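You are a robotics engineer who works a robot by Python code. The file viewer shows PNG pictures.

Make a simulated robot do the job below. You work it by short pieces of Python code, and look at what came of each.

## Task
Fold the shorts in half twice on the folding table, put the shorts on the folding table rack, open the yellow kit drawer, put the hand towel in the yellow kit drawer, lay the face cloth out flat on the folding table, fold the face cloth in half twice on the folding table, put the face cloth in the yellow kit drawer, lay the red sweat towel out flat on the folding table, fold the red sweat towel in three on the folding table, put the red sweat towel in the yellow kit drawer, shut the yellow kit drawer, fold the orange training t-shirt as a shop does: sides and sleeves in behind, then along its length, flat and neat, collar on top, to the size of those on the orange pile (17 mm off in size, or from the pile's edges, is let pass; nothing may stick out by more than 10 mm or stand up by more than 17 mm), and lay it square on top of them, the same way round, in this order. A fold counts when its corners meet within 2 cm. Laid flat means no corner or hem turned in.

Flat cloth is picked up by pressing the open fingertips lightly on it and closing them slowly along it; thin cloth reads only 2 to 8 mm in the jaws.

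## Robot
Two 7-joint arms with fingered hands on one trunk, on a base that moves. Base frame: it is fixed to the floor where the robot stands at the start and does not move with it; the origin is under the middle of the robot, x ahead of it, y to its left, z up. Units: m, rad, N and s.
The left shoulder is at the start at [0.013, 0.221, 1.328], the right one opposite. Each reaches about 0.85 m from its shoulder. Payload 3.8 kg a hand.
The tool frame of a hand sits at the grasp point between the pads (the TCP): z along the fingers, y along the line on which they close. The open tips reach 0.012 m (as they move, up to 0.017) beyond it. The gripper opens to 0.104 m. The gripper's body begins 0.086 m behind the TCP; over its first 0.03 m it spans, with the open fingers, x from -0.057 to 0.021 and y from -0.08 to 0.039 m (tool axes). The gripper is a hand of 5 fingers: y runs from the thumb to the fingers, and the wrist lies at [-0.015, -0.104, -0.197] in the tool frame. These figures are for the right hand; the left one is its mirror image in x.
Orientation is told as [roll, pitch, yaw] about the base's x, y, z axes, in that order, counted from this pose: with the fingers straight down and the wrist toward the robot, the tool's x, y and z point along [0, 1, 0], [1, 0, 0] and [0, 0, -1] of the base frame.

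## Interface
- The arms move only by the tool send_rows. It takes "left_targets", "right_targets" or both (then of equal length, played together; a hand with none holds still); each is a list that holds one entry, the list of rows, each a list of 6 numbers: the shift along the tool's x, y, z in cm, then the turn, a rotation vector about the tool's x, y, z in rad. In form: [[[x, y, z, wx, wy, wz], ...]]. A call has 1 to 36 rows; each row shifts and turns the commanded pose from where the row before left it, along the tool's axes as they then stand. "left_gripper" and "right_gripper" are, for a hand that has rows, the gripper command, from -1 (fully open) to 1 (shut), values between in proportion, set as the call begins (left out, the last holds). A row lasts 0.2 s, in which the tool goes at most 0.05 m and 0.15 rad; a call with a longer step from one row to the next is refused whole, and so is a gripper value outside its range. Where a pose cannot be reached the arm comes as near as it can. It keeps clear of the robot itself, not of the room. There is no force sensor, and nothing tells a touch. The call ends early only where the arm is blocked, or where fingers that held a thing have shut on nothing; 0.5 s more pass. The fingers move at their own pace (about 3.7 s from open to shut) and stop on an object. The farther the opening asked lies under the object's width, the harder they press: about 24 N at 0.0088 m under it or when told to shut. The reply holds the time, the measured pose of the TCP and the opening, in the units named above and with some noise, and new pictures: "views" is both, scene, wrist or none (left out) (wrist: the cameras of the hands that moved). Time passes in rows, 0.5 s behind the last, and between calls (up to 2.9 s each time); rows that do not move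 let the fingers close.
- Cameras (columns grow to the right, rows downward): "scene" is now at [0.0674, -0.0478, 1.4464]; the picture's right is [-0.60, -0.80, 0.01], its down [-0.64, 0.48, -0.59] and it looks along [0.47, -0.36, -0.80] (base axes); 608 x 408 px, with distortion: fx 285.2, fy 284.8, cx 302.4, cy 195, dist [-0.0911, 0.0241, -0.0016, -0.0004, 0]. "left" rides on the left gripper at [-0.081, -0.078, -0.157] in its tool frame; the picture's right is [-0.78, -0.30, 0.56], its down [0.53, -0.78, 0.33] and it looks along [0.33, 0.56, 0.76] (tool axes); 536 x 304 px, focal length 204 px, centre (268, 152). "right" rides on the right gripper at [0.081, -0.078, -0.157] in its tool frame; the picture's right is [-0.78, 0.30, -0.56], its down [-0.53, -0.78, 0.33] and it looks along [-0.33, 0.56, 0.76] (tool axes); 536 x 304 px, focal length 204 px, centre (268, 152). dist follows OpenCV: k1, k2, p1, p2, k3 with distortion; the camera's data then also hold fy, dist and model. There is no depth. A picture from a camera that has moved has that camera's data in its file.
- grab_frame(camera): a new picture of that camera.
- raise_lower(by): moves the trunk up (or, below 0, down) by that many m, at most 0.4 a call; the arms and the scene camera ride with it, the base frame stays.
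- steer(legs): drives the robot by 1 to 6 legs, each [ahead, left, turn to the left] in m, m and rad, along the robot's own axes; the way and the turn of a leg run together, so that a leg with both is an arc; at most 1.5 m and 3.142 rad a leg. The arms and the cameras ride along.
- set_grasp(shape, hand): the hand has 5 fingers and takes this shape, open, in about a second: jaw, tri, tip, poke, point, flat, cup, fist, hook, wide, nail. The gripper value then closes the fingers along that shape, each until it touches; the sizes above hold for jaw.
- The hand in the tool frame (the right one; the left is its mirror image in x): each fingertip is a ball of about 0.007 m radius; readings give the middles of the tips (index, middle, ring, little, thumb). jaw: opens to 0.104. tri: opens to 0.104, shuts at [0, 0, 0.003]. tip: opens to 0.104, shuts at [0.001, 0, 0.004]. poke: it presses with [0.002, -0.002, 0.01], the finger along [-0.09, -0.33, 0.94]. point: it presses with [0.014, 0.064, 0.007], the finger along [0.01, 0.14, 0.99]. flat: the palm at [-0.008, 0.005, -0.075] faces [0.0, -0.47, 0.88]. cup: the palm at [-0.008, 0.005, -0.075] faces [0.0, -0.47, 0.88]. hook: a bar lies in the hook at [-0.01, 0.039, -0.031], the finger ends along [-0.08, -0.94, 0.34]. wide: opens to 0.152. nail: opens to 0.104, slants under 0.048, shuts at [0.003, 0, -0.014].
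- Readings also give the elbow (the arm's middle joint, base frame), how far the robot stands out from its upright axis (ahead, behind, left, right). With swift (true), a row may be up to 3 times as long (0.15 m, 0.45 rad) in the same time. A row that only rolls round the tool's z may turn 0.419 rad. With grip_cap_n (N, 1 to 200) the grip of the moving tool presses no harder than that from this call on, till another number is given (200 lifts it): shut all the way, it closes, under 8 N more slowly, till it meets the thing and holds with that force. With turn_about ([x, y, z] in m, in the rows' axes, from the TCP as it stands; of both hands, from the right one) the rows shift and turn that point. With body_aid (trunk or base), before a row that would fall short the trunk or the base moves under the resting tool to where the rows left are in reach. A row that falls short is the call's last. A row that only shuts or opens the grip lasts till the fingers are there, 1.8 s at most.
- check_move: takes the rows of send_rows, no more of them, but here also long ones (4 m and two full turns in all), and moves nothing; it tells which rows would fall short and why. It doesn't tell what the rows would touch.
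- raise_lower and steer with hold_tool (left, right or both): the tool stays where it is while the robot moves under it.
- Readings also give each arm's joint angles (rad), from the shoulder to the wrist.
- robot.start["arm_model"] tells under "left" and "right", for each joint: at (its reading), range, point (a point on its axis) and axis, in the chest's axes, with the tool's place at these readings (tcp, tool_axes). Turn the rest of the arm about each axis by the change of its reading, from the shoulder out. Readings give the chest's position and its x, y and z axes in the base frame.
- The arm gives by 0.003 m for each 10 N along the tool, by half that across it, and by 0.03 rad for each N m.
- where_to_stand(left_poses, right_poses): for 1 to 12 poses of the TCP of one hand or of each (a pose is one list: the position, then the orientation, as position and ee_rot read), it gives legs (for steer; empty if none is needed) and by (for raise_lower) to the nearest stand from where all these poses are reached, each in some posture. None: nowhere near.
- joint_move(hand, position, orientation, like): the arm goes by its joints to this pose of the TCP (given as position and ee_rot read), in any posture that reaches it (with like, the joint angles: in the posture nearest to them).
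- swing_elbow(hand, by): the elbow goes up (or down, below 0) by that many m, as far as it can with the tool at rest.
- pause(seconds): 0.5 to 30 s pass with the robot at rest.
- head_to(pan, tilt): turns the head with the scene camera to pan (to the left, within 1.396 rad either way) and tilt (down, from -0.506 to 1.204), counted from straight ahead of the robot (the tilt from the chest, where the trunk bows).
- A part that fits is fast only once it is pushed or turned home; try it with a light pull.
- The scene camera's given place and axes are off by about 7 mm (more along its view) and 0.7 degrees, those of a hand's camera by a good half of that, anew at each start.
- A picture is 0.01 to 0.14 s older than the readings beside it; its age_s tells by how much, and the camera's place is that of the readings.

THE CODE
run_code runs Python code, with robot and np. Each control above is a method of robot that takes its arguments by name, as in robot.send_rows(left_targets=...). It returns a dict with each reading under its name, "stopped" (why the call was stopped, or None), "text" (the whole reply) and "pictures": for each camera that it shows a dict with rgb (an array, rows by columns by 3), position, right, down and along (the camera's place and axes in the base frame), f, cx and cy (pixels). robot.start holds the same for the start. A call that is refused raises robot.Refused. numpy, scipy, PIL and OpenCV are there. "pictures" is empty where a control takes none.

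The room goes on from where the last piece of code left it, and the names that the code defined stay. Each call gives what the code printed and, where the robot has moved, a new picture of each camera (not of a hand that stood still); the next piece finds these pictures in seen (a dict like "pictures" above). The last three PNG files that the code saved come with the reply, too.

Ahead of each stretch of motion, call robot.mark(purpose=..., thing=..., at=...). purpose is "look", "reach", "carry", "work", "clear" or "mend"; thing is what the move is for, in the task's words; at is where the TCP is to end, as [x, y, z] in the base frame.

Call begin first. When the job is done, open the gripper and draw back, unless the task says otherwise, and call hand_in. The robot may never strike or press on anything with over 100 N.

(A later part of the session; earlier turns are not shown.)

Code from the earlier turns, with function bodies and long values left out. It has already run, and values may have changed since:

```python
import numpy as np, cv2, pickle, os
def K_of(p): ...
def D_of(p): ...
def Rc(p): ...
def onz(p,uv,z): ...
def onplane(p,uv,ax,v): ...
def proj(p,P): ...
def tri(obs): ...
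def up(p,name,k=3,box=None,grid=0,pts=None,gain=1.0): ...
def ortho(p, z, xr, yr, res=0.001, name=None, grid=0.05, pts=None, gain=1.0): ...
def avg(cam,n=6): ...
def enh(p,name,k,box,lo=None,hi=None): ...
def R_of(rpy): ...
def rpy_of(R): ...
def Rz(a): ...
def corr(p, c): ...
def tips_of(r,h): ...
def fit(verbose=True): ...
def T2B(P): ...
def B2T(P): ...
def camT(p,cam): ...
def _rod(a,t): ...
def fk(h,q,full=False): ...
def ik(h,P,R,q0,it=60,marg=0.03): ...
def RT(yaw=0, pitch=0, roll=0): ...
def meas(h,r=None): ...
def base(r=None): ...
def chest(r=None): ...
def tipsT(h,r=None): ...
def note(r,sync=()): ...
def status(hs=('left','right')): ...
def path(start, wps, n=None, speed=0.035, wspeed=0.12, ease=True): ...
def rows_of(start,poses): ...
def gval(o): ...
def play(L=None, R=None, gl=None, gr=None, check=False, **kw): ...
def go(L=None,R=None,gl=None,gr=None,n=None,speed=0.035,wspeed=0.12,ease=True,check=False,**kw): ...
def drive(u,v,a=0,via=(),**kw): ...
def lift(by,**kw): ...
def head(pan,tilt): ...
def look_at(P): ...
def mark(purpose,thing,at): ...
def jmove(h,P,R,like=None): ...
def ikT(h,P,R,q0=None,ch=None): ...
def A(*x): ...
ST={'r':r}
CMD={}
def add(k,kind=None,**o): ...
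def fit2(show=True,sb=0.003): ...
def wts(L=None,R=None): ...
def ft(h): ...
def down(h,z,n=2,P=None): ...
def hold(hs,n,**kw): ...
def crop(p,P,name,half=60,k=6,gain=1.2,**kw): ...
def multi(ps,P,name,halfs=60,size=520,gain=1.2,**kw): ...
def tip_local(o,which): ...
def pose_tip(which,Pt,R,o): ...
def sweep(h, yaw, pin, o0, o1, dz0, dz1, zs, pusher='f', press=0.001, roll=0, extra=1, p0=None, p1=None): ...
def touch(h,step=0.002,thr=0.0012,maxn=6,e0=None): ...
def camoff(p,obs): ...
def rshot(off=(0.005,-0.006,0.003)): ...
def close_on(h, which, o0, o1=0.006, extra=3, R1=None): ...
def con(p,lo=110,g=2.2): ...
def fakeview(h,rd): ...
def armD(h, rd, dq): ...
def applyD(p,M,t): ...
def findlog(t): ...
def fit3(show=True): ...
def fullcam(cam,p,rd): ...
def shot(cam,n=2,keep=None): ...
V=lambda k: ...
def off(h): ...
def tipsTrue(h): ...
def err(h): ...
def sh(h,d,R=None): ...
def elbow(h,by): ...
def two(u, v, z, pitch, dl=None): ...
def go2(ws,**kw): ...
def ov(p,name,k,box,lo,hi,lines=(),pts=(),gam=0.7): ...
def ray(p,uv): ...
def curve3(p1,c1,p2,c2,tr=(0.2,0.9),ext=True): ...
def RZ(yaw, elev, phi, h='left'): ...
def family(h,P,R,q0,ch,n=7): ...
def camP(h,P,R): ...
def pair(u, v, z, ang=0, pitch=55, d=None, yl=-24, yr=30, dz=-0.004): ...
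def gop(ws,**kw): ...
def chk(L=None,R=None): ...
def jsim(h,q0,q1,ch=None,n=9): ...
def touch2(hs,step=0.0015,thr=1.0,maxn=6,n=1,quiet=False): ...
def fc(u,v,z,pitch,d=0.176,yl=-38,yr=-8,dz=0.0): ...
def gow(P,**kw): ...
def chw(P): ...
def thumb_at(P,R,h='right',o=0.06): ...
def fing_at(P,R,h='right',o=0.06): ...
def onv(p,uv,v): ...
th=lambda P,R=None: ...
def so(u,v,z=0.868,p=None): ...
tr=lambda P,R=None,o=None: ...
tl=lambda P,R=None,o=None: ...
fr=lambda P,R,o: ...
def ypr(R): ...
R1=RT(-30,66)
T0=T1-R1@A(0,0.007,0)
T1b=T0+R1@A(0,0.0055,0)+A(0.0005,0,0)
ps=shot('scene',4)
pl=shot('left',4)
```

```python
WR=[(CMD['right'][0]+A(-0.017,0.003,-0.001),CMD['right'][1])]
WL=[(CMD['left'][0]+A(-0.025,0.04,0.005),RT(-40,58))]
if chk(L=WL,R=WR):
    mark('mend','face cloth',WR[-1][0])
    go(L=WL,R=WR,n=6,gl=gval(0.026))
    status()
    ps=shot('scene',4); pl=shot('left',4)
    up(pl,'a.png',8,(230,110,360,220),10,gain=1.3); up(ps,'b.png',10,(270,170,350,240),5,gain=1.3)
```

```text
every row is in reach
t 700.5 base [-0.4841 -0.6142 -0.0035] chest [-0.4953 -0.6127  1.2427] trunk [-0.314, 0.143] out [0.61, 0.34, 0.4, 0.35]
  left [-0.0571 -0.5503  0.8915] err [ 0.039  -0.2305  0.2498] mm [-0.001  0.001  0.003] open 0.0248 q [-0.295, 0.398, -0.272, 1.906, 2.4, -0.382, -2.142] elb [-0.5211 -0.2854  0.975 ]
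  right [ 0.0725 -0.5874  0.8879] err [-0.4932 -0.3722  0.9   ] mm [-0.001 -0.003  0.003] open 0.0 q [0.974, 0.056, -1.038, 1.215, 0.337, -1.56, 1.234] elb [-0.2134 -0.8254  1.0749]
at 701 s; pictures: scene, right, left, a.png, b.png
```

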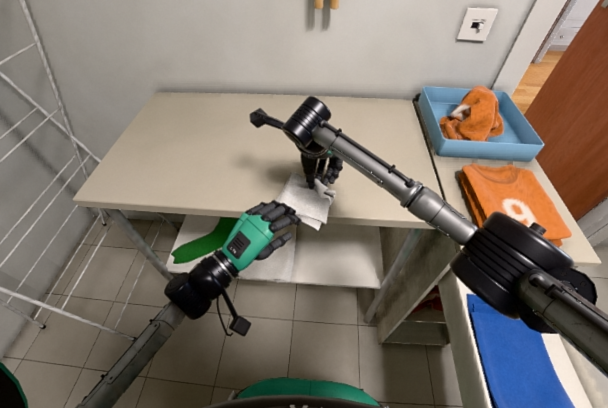

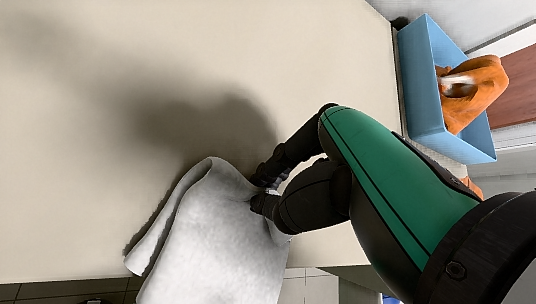

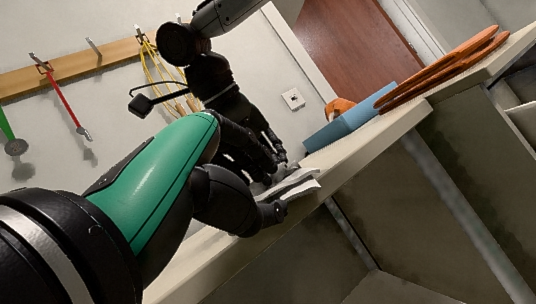

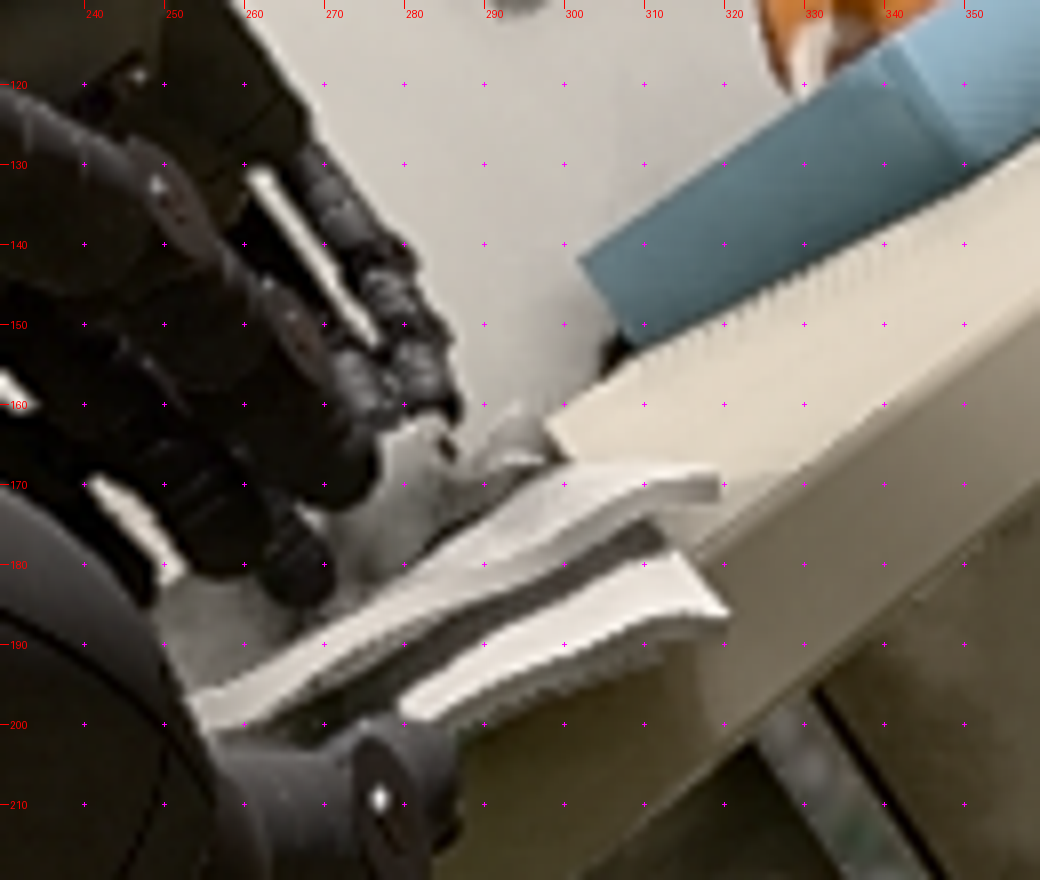

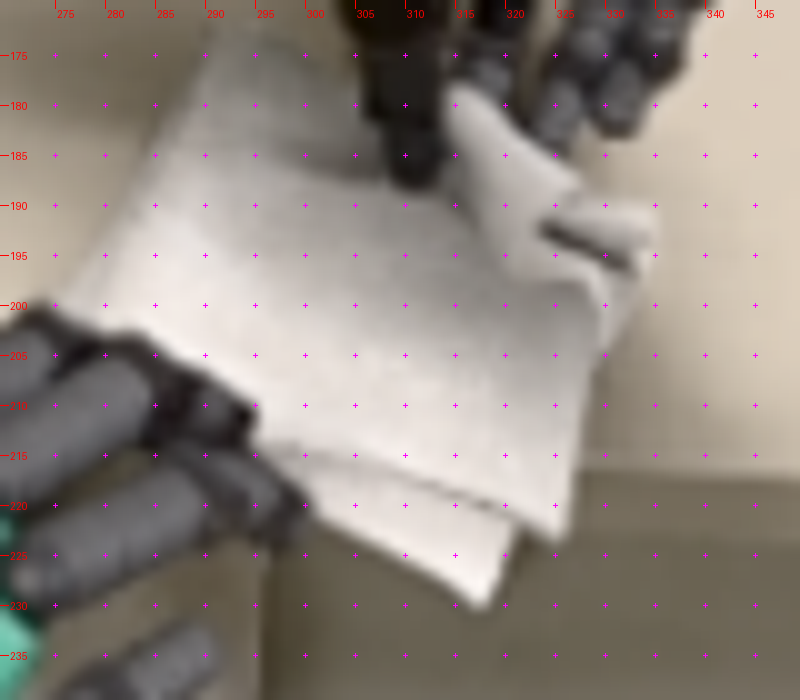

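```python
for nm,o in dict(A=[(ps,(317.6,230.3)),(pl,(320.5,186))],C=[(ps,(325.6,223.5)),(pl,(319.5,169.5))]).items(): print(nm,tri(o))
def edge3(pa,uva,pb,uvb,lo=0.84,hi=0.90):
    # points of a polyline in picture a, matched to a polyline in picture b along the epipolar ray
    uvb=np.array(uvb,float); out=[]
    for uv in uva:
        zs=np.linspace(lo,hi,241); Ps=np.array([onz(pa,uv,z) for z in zs]); q=proj(pb,Ps)
        d=np.full(len(zs),1e9)
        for a,b in zip(uvb[:-1],uvb[1:]):
            t=np.clip((q-a)@(b-a)/((b-a)@(b-a)),0,1); d=np.minimum(d,np.linalg.norm(q-(a+t[:,None]*(b-a)),axis=1))
        i=d.argmin(); out.append(Ps[i]); print(uv,np.round(Ps[i],4),round(d[i],1))
    return np.array(out)
edge3(ps,[(315,229),(310,226),(305,223.3),(301,221.3)],pl,[(320.5,186),(313,186.5),(305,190),(295,194),(286,199)])
edge3(ps,[(321,221.5),(315,219),(310,217),(305,215.3),(299,214)],pl,[(319.5,169),(311,169.5),(303,174),(295,179),(285,184),(270,191)])
```

```text
A (array([-0.0359, -0.6069,  0.8558]), [array([-0., -0.]), array([ 0.1, -0. ])])
C (array([-0.0264, -0.6229,  0.8696]), [array([-0.1, -0. ]), array([ 0.2, -0.1])])
(315, 229) [-0.0351 -0.6012  0.859 ] 0.1
(310, 226) [-0.03   -0.5901  0.8618] 0.1
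(305, 223.3) [-0.0252 -0.579   0.8638] 0.1
(301, 221.3) [-0.0211 -0.57    0.8645] 0.1
(321, 221.5) [-0.0261 -0.613   0.8755] 0.1
(315, 219) [-0.0212 -0.6     0.8762] 0.0
(310, 217) [-0.0173 -0.5891  0.877 ] 0.1
(305, 215.3) [-0.0145 -0.5782  0.8782] 0.1
(299, 214) [-0.0137 -0.5653  0.8805] 0.0
at 701 s; pictures: none, as the robot has not moved
```

```python
o=0.026
def idx_at(P,R,h,o): 
    s=-1 if h=='left' else 1
    return (A(*P)-off(h)-R@A(s*0.006,(o+0.016)/2-0.002,0.004),R)
for yaw in(-16,-22,-28,-34):
    R1=RT(yaw,62)
    WL=[idx_at((-0.046,-0.596,0.877),R1,'left',o),idx_at((-0.030,-0.600,0.8685),R1,'left',o),idx_at((-0.022,-0.602,0.8645),R1,'left',o)]
    print(yaw)
    if chk(L=WL): break
mark('reach','face cloth',WL[-1][0])
go(L=WL,speed=0.010)
status(['left']); print(tipsTrue('left'))
ps=shot('scene',4); pl=shot('left',4)
up(pl,'a.png',9,(220,130,340,230),10,gain=1.4); up(ps,'b.png',10,(270,170,350,240),5,gain=1.3)
```

```text
-16
left hand would fall short: row 1, 2, 3 (row 1: the arm would meet the robot's body; short by 0.012 m and 0.105 rad; another posture of the arm reaches the last pose; with body_aid the robot looks for a place from which the rows are in reach)
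-22
every row is in reach
t 703.4 base [-0.4841 -0.6142 -0.0035] chest [-0.4956 -0.6125  1.2431] trunk [-0.314, 0.143] out [0.61, 0.34, 0.36, 0.35]
  left [-0.0314 -0.5912  0.8511] err [-1.1178  0.0523 -0.2188] mm [-0.002 -0.001 -0.001] open 0.0248 q [-0.309, -0.033, -0.26, 1.672, 2.721, -0.417, -2.85] elb [-0.5323 -0.4085  0.958 ]
[[-0.0232 -0.6025  0.8662]
 [-0.0163 -0.5863  0.8655]
 [-0.0132 -0.5705  0.8683]
 [-0.0165 -0.5534  0.8745]
 [-0.039  -0.5899  0.8298]]
at 703 s; pictures: scene, left, a.png, b.png
```

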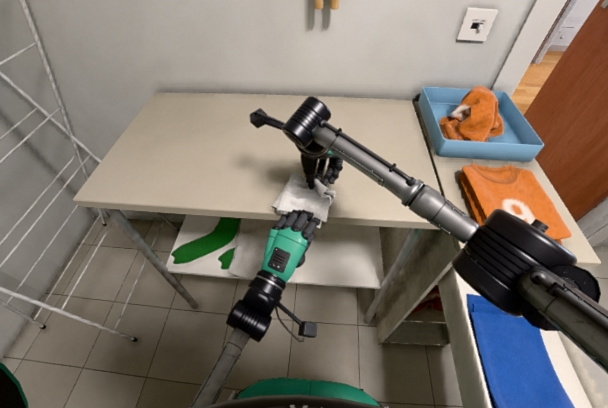

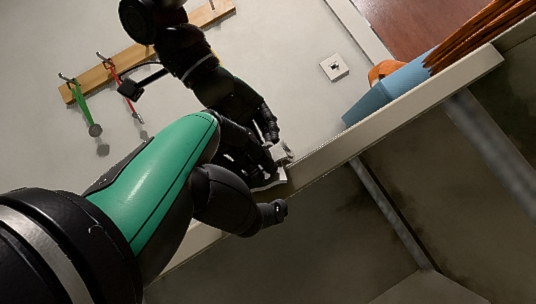

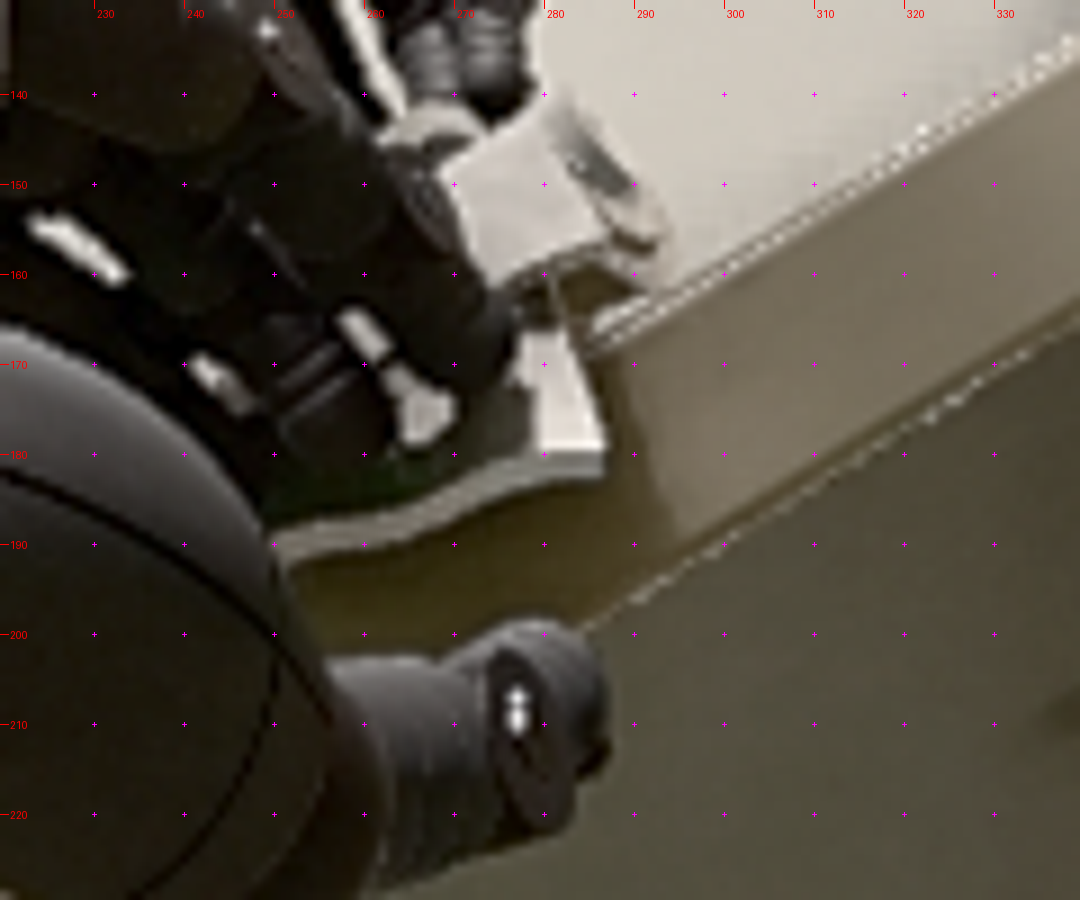

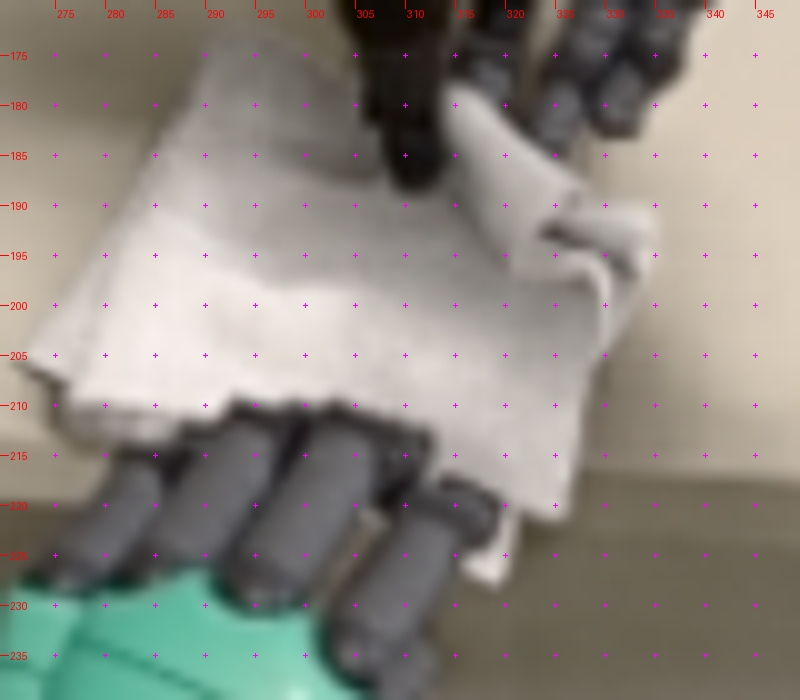

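```python
for nm,o_ in dict(A=[(ps,(319,228.2)),(pl,(286.5,180))],C=[(ps,(326,221.3)),(pl,(287,156.5))]).items(): print(nm,tri(o_))
print(edge3(ps,[(316,226.5)],pl,[(286.5,180),(279,179.7),(272,182.5),(264,186),(250,189)],0.83,0.88))
P,R=meas('left'); print(P+off('left'),R)
```

```text
A (array([-0.0238, -0.6095,  0.8464]), [array([-0., -0.]), array([ 0.1, -0.1])])
C (array([-0.0179, -0.6233,  0.866 ]), [array([-0.2, -0. ]), array([ 0.4, -0.2])])
(316, 226.5) [-0.0225 -0.6028  0.8504] 0.1
[[-0.0225 -0.6028  0.8504]]
[-0.0325 -0.5923  0.8498] [[ 0.3756  0.4342  0.8188]
 [ 0.9268 -0.1742 -0.3328]
 [-0.0019  0.8838 -0.4678]]
at 703 s; pictures: none, as the robot has not moved
```

```python
R2=RT(-24,70)
WL=[idx_at((-0.0235,-0.601,0.8725),R2,'left',o)]
if chk(L=WL):
    go(L=WL,n=4)
    status(['left']); print(tipsTrue('left'))
    ps=shot('scene',4); pl=shot('left',4)
    up(pl,'a.png',9,(220,130,340,230),10,gain=1.4); up(ps,'b.png',10,(270,170,350,240),5,gain=1.3)
```

```text
every row is in reach
t 704.6 base [-0.4841 -0.6142 -0.0035] chest [-0.4953 -0.6127  1.2431] trunk [-0.314, 0.143] out [0.61, 0.34, 0.36, 0.35]
  left [-0.0297 -0.5902  0.8576] err [-0.2753  0.0666  0.2753] mm [ 0.001 -0.002  0.005] open 0.0248 q [-0.265, -0.049, -0.225, 1.559, 2.735, -0.637, -2.859] elb [-0.5196 -0.4125  0.9552]
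[[-0.024  -0.601   0.8742]
 [-0.0165 -0.585   0.8737]
 [-0.0132 -0.5692  0.8761]
 [-0.0168 -0.5517  0.8809]
 [-0.0345 -0.5899  0.8355]]
at 705 s; pictures: scene, left, a.png, b.png
```

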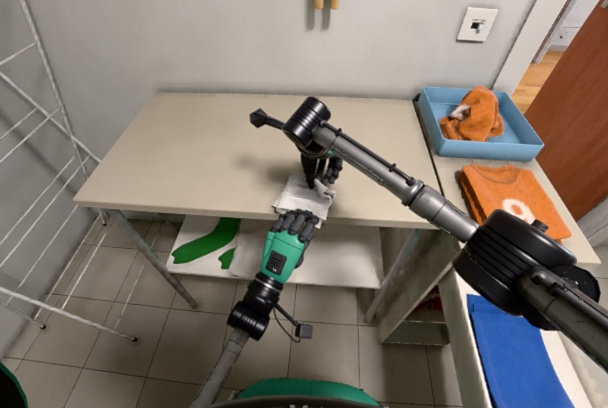

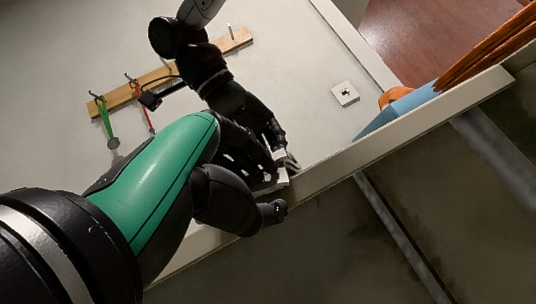

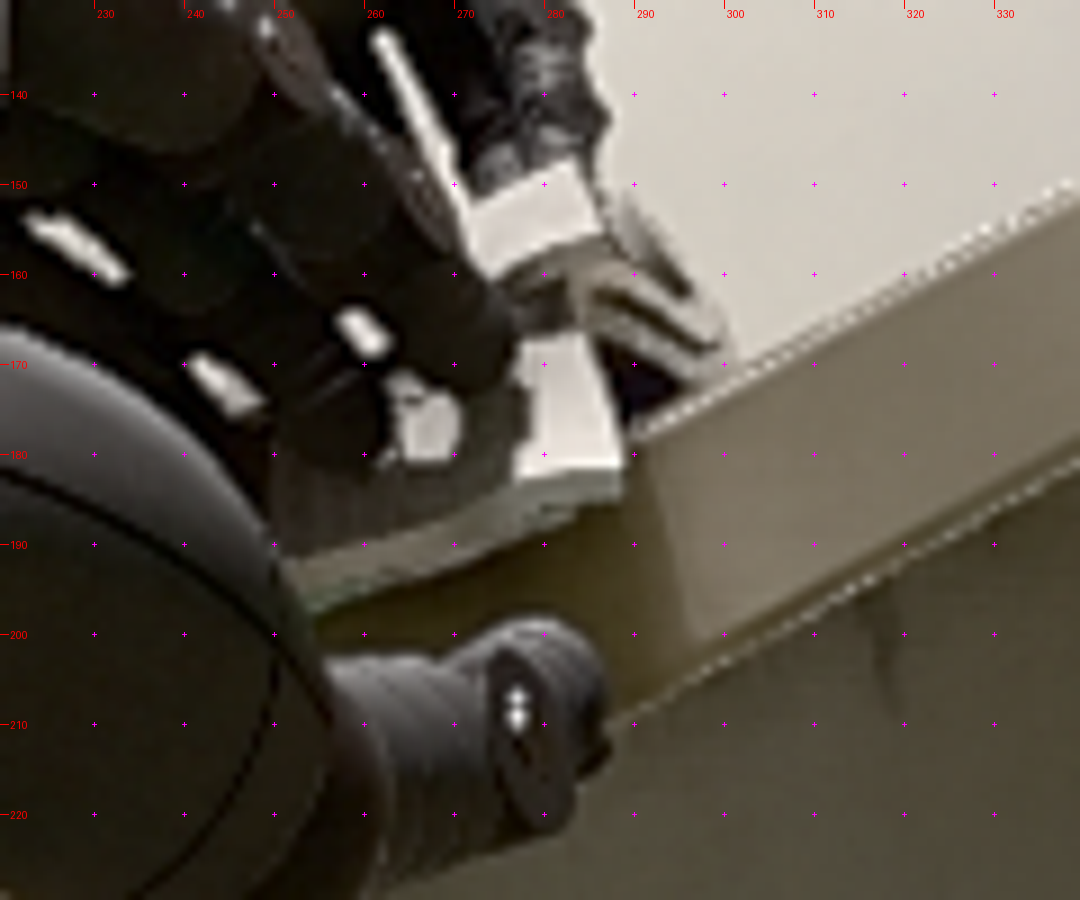

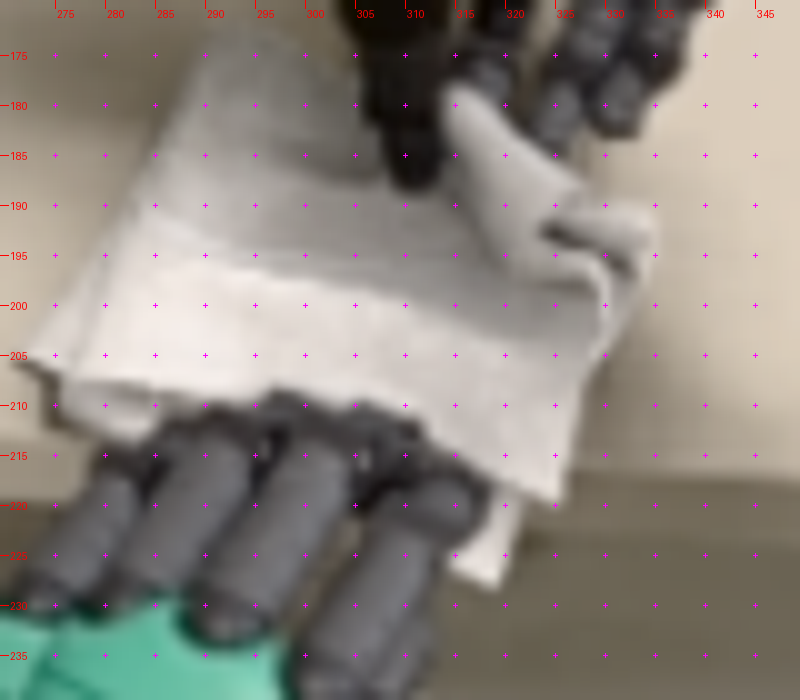

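```python
for nm,o_ in dict(A=[(ps,(319.3,228.3)),(pl,(288.5,181.5))],C=[(ps,(325.5,219.5)),(pl,(286.5,155.5))]).items(): print(nm,tri(o_))
print(edge3(ps,[(315,226.3)],pl,[(288.5,181.5),(277,182.7),(270,186),(260,190),(251,192.5)],0.83,0.88))
```

```text
A (array([-0.0274, -0.6099,  0.8518]), [array([-0.2, -0. ]), array([ 0.4, -0.2])])
C (array([-0.0204, -0.6218,  0.8763]), [array([-0.2, -0. ]), array([ 0.4, -0.2])])
(315, 226.3) [-0.0255 -0.6007  0.8556] 0.0
[[-0.0255 -0.6007  0.8556]]
at 705 s; pictures: none, as the robot has not moved
```

```python
R2=RT(-26,70)
Pp=A(-0.0125,-0.598,0.873)
T2=Pp-off('left')-R2@A(0,0,0.0035)
r0=CMD['right']
WL=[(CMD['left'][0]+A(-0.010,0.004,0.006),R2),(T2+A(-0.022,0.008,0.001),R2),(T2,R2)]
WR=[(r0[0]+A(-0.001,0,0),r0[1]),(r0[0]+A(-0.006,0.001,0),r0[1]),(r0[0]+A(-0.008,0.002,0),r0[1])]
if chk(L=WL,R=WR):
    mark('reach','face cloth',T2)
    go(L=WL,R=WR,speed=0.008,gl=gval(0.04))
    status(['left']); print(tipsTrue('left'))
    ps=shot('scene',4); pl=shot('left',4)
    up(pl,'a.png',9,(220,130,340,230),10,gain=1.4); up(ps,'b.png',10,(270,170,350,240),5,gain=1.3)
```

```text
every row is in reach
t 706.6 base [-0.4841 -0.6142 -0.0035] chest [-0.4954 -0.6127  1.2429] trunk [-0.314, 0.143] out [0.6, 0.34, 0.36, 0.35]
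  left [-0.0145 -0.5956  0.8753] err [-0.0609 -0.3007 -0.235 ] mm [ 0.    -0.003  0.006] open 0.0388 q [-0.227, -0.042, -0.229, 1.59, 2.658, -0.585, -2.759] elb [-0.5081 -0.4106  0.953 ]
[[-0.0065 -0.6087  0.8974]
 [ 0.0005 -0.5924  0.8969]
 [ 0.0052 -0.5758  0.8999]
 [ 0.0018 -0.5578  0.9056]
 [-0.0214 -0.5947  0.847 ]]
at 707 s; pictures: scene, right, left, a.png, b.png
```

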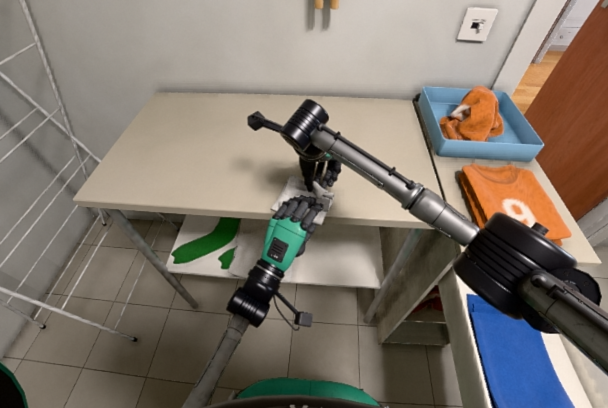

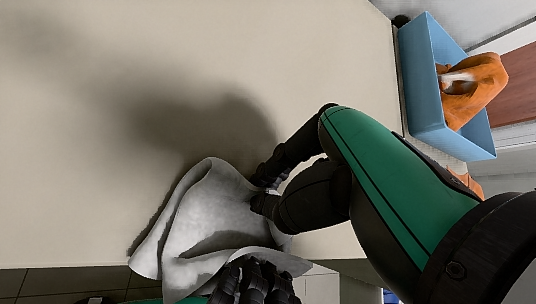

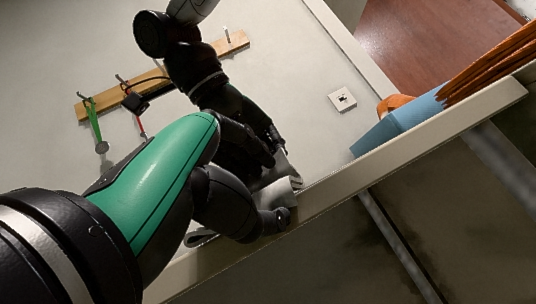

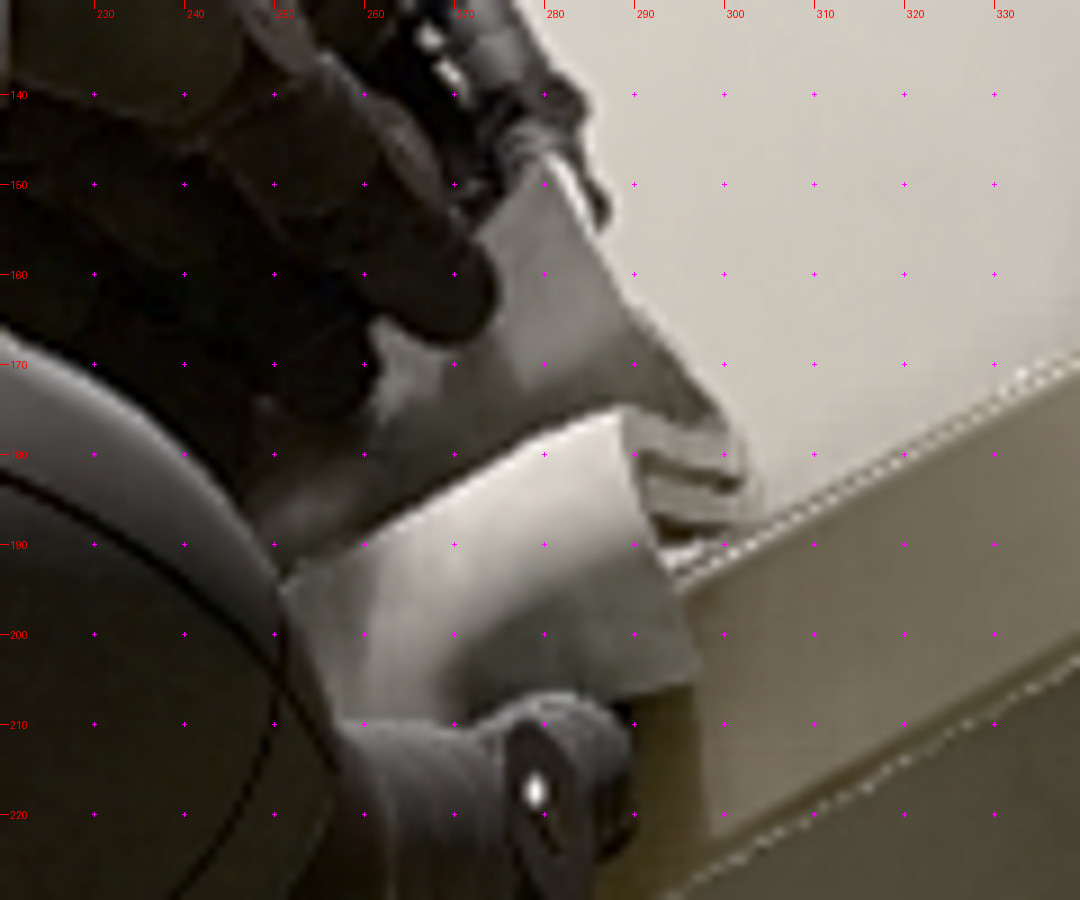

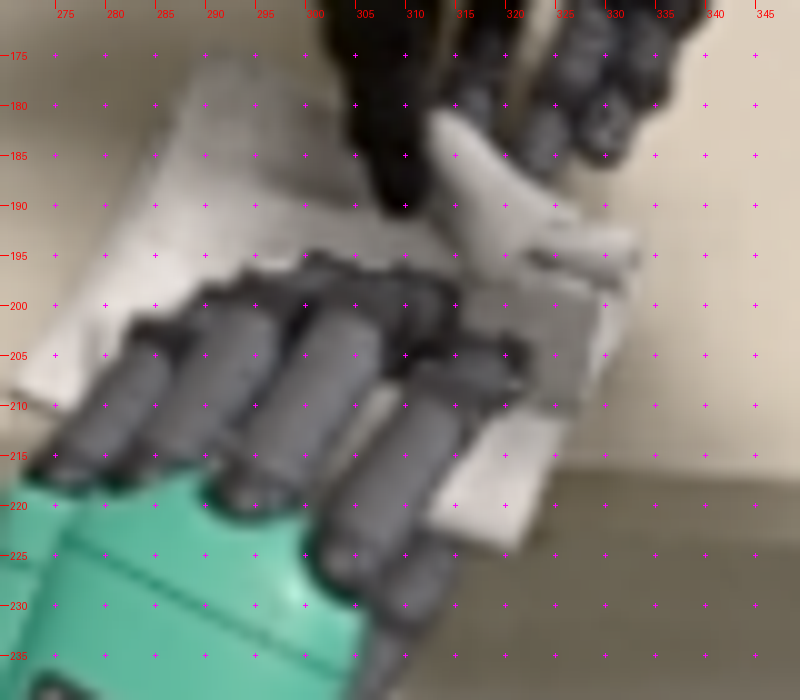

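```python
WL=[(CMD['left'][0]-R2@A(0,0.011,0),R2)]
if chk(L=WL):
    go(L=WL,n=4,ease=False,gl=gval(0.06))
    status(['left']); print(tipsTrue('left'))
    ps=shot('scene',4); pl=shot('left',4); pr=shot('right',4)
    up(pl,'a.png',8,(220,120,340,240),10,gain=1.4); up(ps,'b.png',10,(270,170,350,240),5,gain=1.3); up(pr,'c.png',5,(130,180,330,304),10,gain=1.3)
```

```text
every row is in reach
t 707.7 base [-0.4841 -0.6142 -0.0035] chest [-0.4953 -0.6126  1.2421] trunk [-0.314, 0.143] out [0.6, 0.34, 0.36, 0.35]
  left [-0.0181 -0.5946  0.8649] err [-0.3565 -0.911  -0.2984] mm [ 0.002 -0.002  0.004] open 0.0592 q [-0.223, -0.023, -0.241, 1.56, 2.714, -0.607, -2.805] elb [-0.5074 -0.4054  0.952 ]
[[-0.0068 -0.6086  0.8969]
 [ 0.0012 -0.5918  0.8976]
 [ 0.0033 -0.5761  0.8985]
 [ 0.     -0.5592  0.9056]
 [-0.0285 -0.5916  0.8268]]
at 708 s; pictures: scene, left, a.png, b.png, c.png
```

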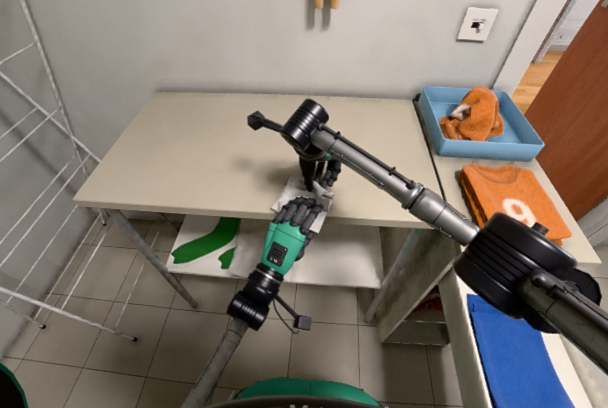

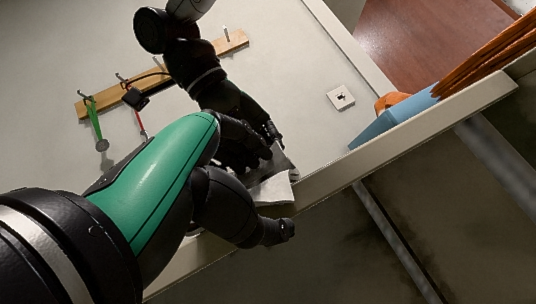

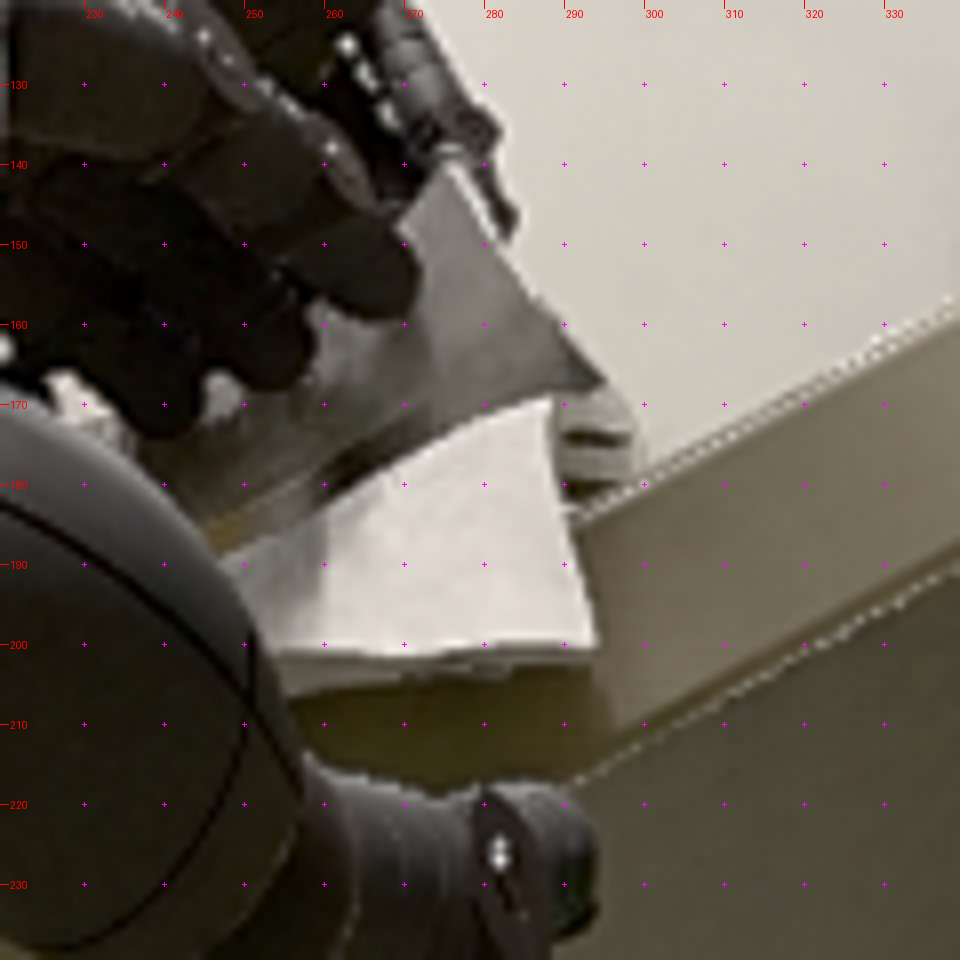

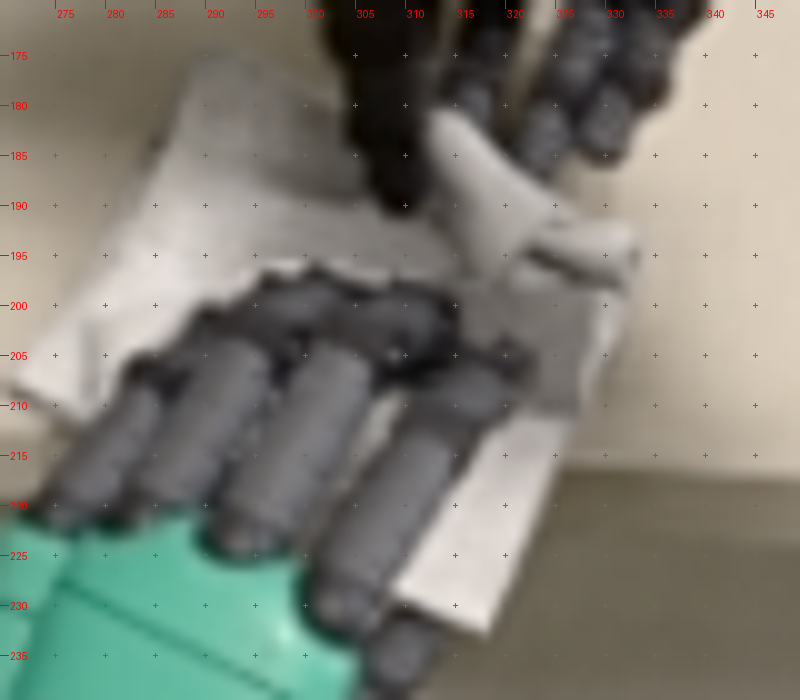

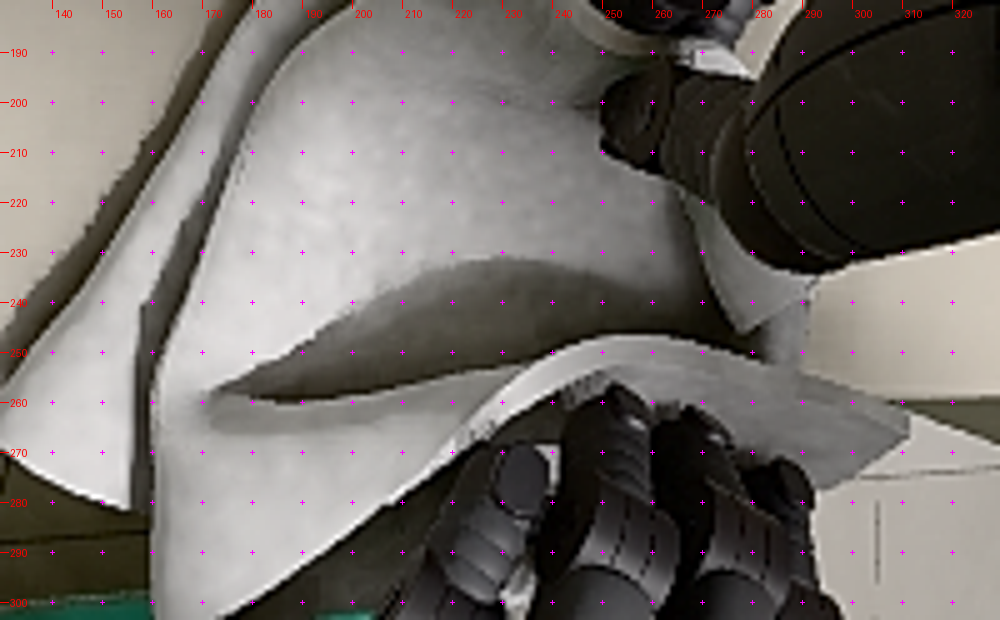

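```python
for nm,o_ in dict(A=[(ps,(318.3,232.7)),(pl,(294.5,200.5))],Ahem=[(ps,(326,211)),(pl,(288,169.5))]).items(): print(nm,tri(o_))
print(edge3(ps,[(313,230),(309.5,228.3)],pl,[(294.5,200.5),(280,200),(268,201.5),(254,200.5)],0.82,0.88))
up(pl,'a.png',14,(240,160,305,225),5,gain=1.6)
```

```text
A (array([-0.033 , -0.6084,  0.8416]), [array([-0.1, -0. ]), array([ 0.3, -0.1])])
Ahem (array([ 0.0043, -0.6222,  0.8727]), [array([-0.2, -0. ]), array([ 0.4, -0.2])])
(313, 230) [-0.031  -0.5967  0.848 ] 0.1
(309.5, 228.3) [-0.0293 -0.5889  0.8512] 0.0
[[-0.031  -0.5967  0.848 ]
 [-0.0293 -0.5889  0.8512]]
at 708 s; pictures: a.png
```

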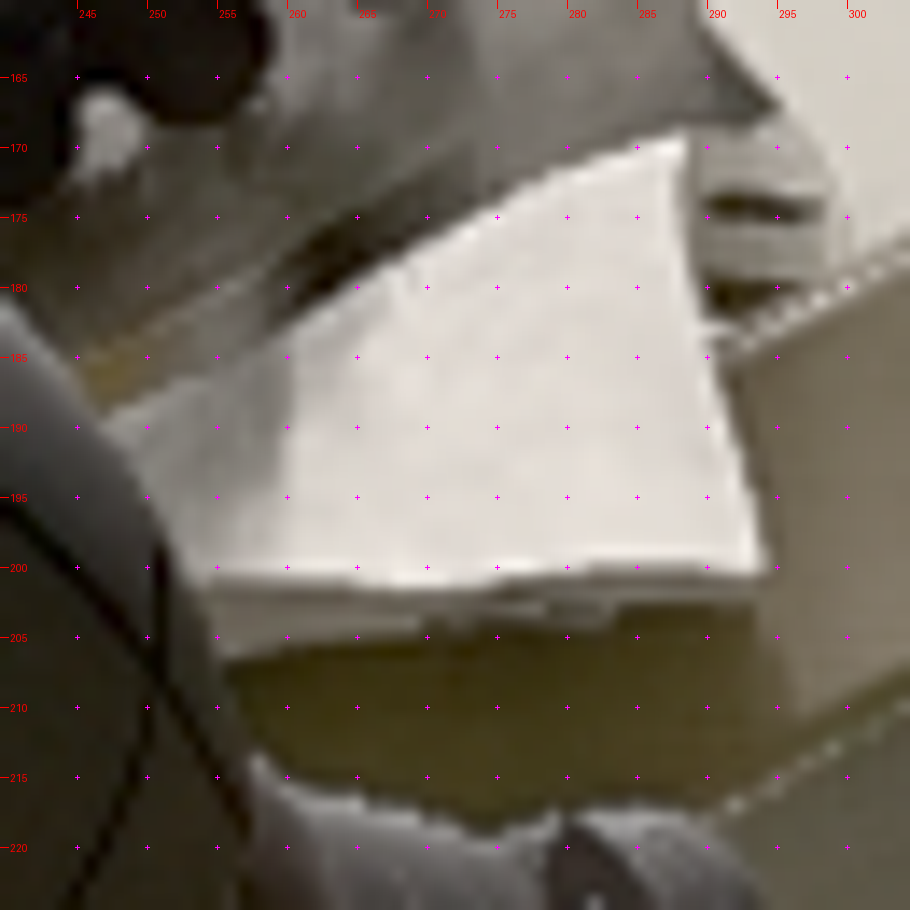

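```python
P0=CMD['left'][0]
Pp=A(-0.021,-0.596,0.873); T3=Pp-off('left')-R2@A(0,0,0.0035)
Pf=P0+A(0.009,-0.001,0)
rows=[(P0+(Pf-P0)*t,R2) for t in(0.6,1,1,1)]+[(Pf+(T3-Pf)*t,R2) for t in np.linspace(1/6,1,6)]+[(T3,R2)]*4
mark('reach','face cloth',T3)
play(L=rows,gl=1.0)
status(['left']); print(tipsTrue('left'))
ps=shot('scene',4); pl=shot('left',4); pr=shot('right',4)
up(pl,'a.png',8,(220,120,340,240),10,gain=1.4); up(ps,'b.png',10,(270,170,350,240),5,gain=1.3)
```

```text
t 711.1 base [-0.4841 -0.6142 -0.0035] chest [-0.4954 -0.6127  1.2422] trunk [-0.314, 0.143] out [0.6, 0.34, 0.36, 0.35]
  left [-0.0229 -0.5937  0.8759] err [-0.0442 -0.2717  0.29  ] mm [ 0.001 -0.002  0.003] open 0.0 q [-0.251, -0.021, -0.243, 1.618, 2.693, -0.579, -2.784] elb [-0.5161 -0.404   0.953 ]
[[-0.0214 -0.6042  0.8764]
 [-0.0118 -0.5861  0.8782]
 [-0.0114 -0.5695  0.8748]
 [-0.0148 -0.5509  0.881 ]
 [-0.0221 -0.5938  0.8644]]
at 711 s; pictures: scene, left, a.png, b.png
```

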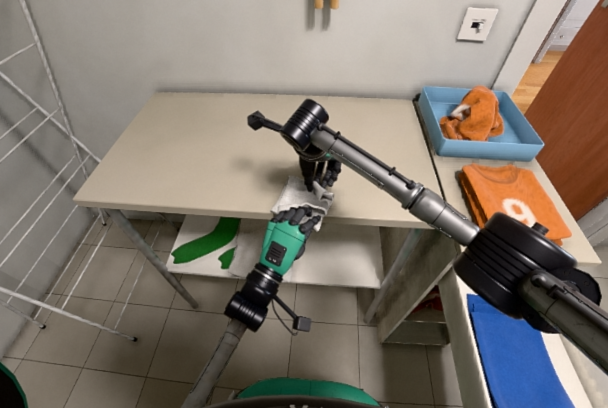

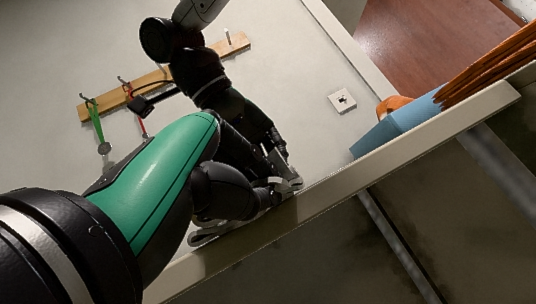

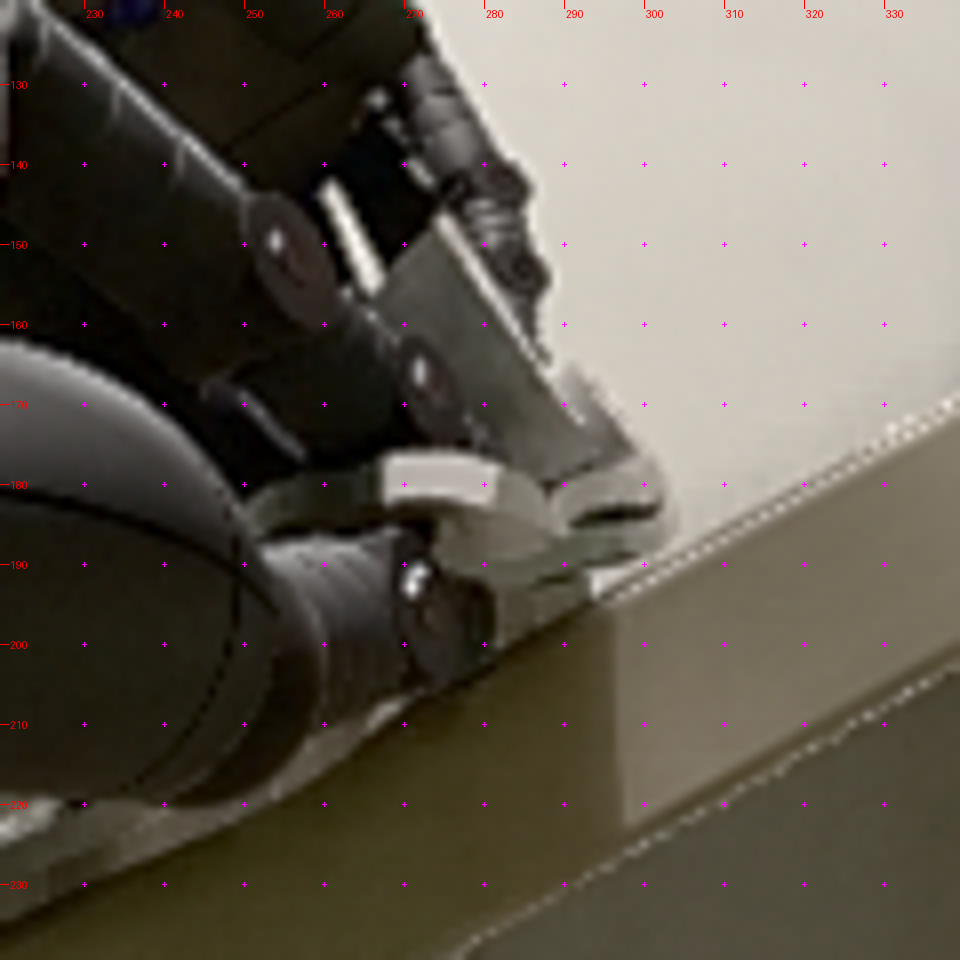

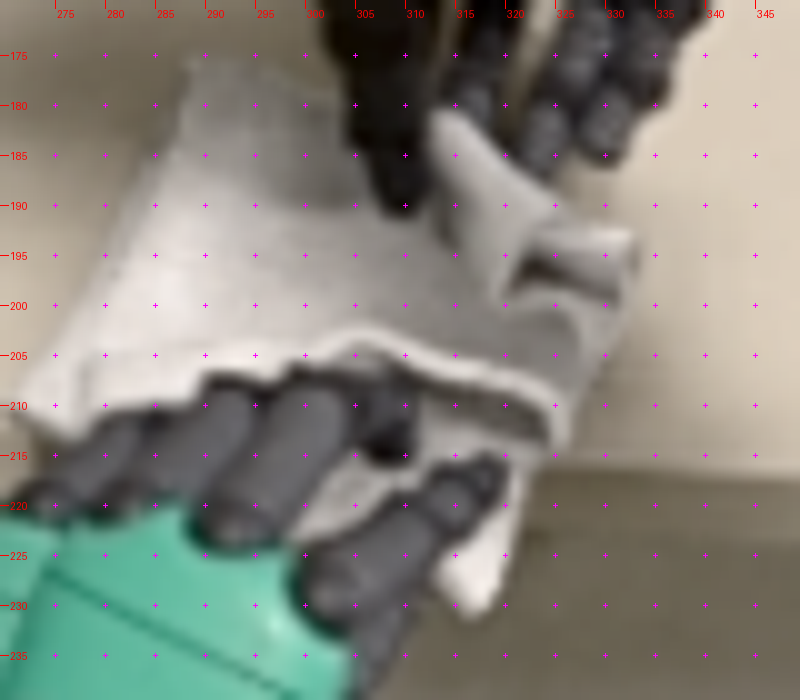

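```python
r0=CMD['right']; l0=CMD['left']
WR=[(r0[0]+A(0.004,-0.01,0.045),RT(-15,-6)),(A(0.06,-0.72,0.97),RT(15,10)),(A(0.03,-0.78,0.99),RT(40,28)),(A(0.02,-0.78,1.0),RT(55,40))]
WL=[(l0[0]+A(0.0,0.002,0.004),l0[1]),(A(0.0,-0.54,0.96),RT(-35,52)),(A(0.04,-0.52,1.10),RT(-35,35)),(A(0.06,-0.52,1.20),RT(-30,25))]
if chk(L=WL,R=WR):
    mark('mend','face cloth',WL[-1][0])
    hold(['right'],4,gr=gval(0.06))
    go(L=[WL[0]],R=[WR[0]],n=3,ease=False)
    go(L=WL[1:],R=WR[1:],speed=0.03)
    hold(['left'],2)
    status()
    ps=shot('scene',4); pl=shot('left',4); pr=shot('right',4)
    up(ps,'a.png',2,gain=1.2); up(pr,'b.png',2); up(pl,'c.png',2)
```

```text
left hand would fall short: row 4 (row 4: joint 3, 5 at its end (1 is at the shoulder); short by 0.103 m and 0.192 rad; another posture of the arm reaches the last pose; with body_aid the robot looks for a place from which the rows are in reach)
at 711 s; pictures: scene
```

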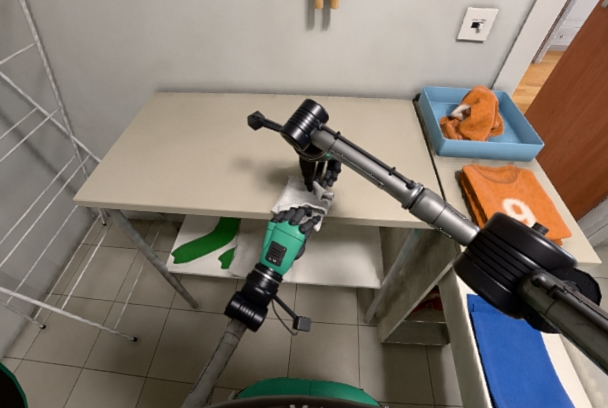

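```python
opts=[[(A(0.0,-0.54,0.96),RT(-55,50)),(A(0.04,-0.52,1.10),RT(-60,32)),(A(0.06,-0.52,1.20),RT(-50,30))],
      [(A(0.0,-0.54,0.95),RT(-55,40)),(A(0.04,-0.52,1.06),RT(-50,15)),(A(0.06,-0.52,1.19),RT(-30,20))],
      [(A(0.0,-0.54,0.96),RT(-50,55)),(A(0.04,-0.52,1.10),RT(-60,45)),(A(0.06,-0.52,1.20),RT(-60,45))]]
for w in opts:
    chk(L=w)
    q=ST['r']['left_joint angles']
    for P,R in path(CMD['left'],w)[::3]:
        q,e=ikT('left',P,R,q); print('   ',np.round(P,2),np.round(q,2),round(e,3))
```

```text
every row is in reach
    [-0.02 -0.59  0.88] [-0.25  0.01 -0.25  1.63  2.69 -0.56 -2.75] 0.0
    [-0.02 -0.56  0.9 ] [-0.12  0.43 -0.39  1.8   2.69 -0.34 -2.39] 0.0
    [ 0.   -0.54  0.96] [ 0.39  0.96 -0.79  1.87  2.77 -0.28 -1.89] 0.0
    [ 0.03 -0.52  1.05] [ 1.38  1.16 -1.55  1.93  2.52 -0.26 -1.18] 0.0
    [ 0.05 -0.52  1.15] [ 2.02  1.08 -1.95  1.89  2.24 -0.35 -0.55] 0.0
    [ 0.06 -0.52  1.2 ] [ 2.23  1.02 -2.07  1.88  2.13 -0.36 -0.28] 0.0
every row is in reach
    [-0.02 -0.59  0.88] [-0.25  0.01 -0.25  1.63  2.69 -0.56 -2.76] 0.0
    [-0.02 -0.57  0.89] [-0.14  0.4  -0.4   1.81  2.67 -0.28 -2.42] 0.0
    [-0.   -0.55  0.94] [ 0.49  1.   -0.96  1.92  2.83 -0.09 -1.94] 0.0
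    [ 0.02 -0.52  1.01] [ 2.04  0.96 -2.35  1.97  2.83 -0.01 -1.2 ] 0.0
    [ 0.05 -0.52  1.11] [ 2.41  0.71 -2.54  1.83  2.83 -0.17 -0.76] 0.037
    [ 0.06 -0.52  1.18] [ 2.54  0.66 -2.54  1.74  2.83 -0.23 -0.54] 0.071
every row is in reach
    [-0.02 -0.59  0.88] [-0.25  0.01 -0.25  1.64  2.69 -0.56 -2.75] 0.0
    [-0.01 -0.56  0.92] [-0.1   0.47 -0.39  1.83  2.71 -0.32 -2.35] 0.0
    [ 0.01 -0.53  0.99] [ 0.35  0.97 -0.71  1.92  2.8  -0.24 -1.9 ] 0.0
    [ 0.04 -0.52  1.09] [ 1.09  1.15 -1.21  1.9   2.68 -0.32 -1.38] 0.0
    [ 0.06 -0.52  1.18] [ 1.47  1.14 -1.37  1.84  2.55 -0.4  -1.04] 0.0
at 711 s; pictures: scene
```

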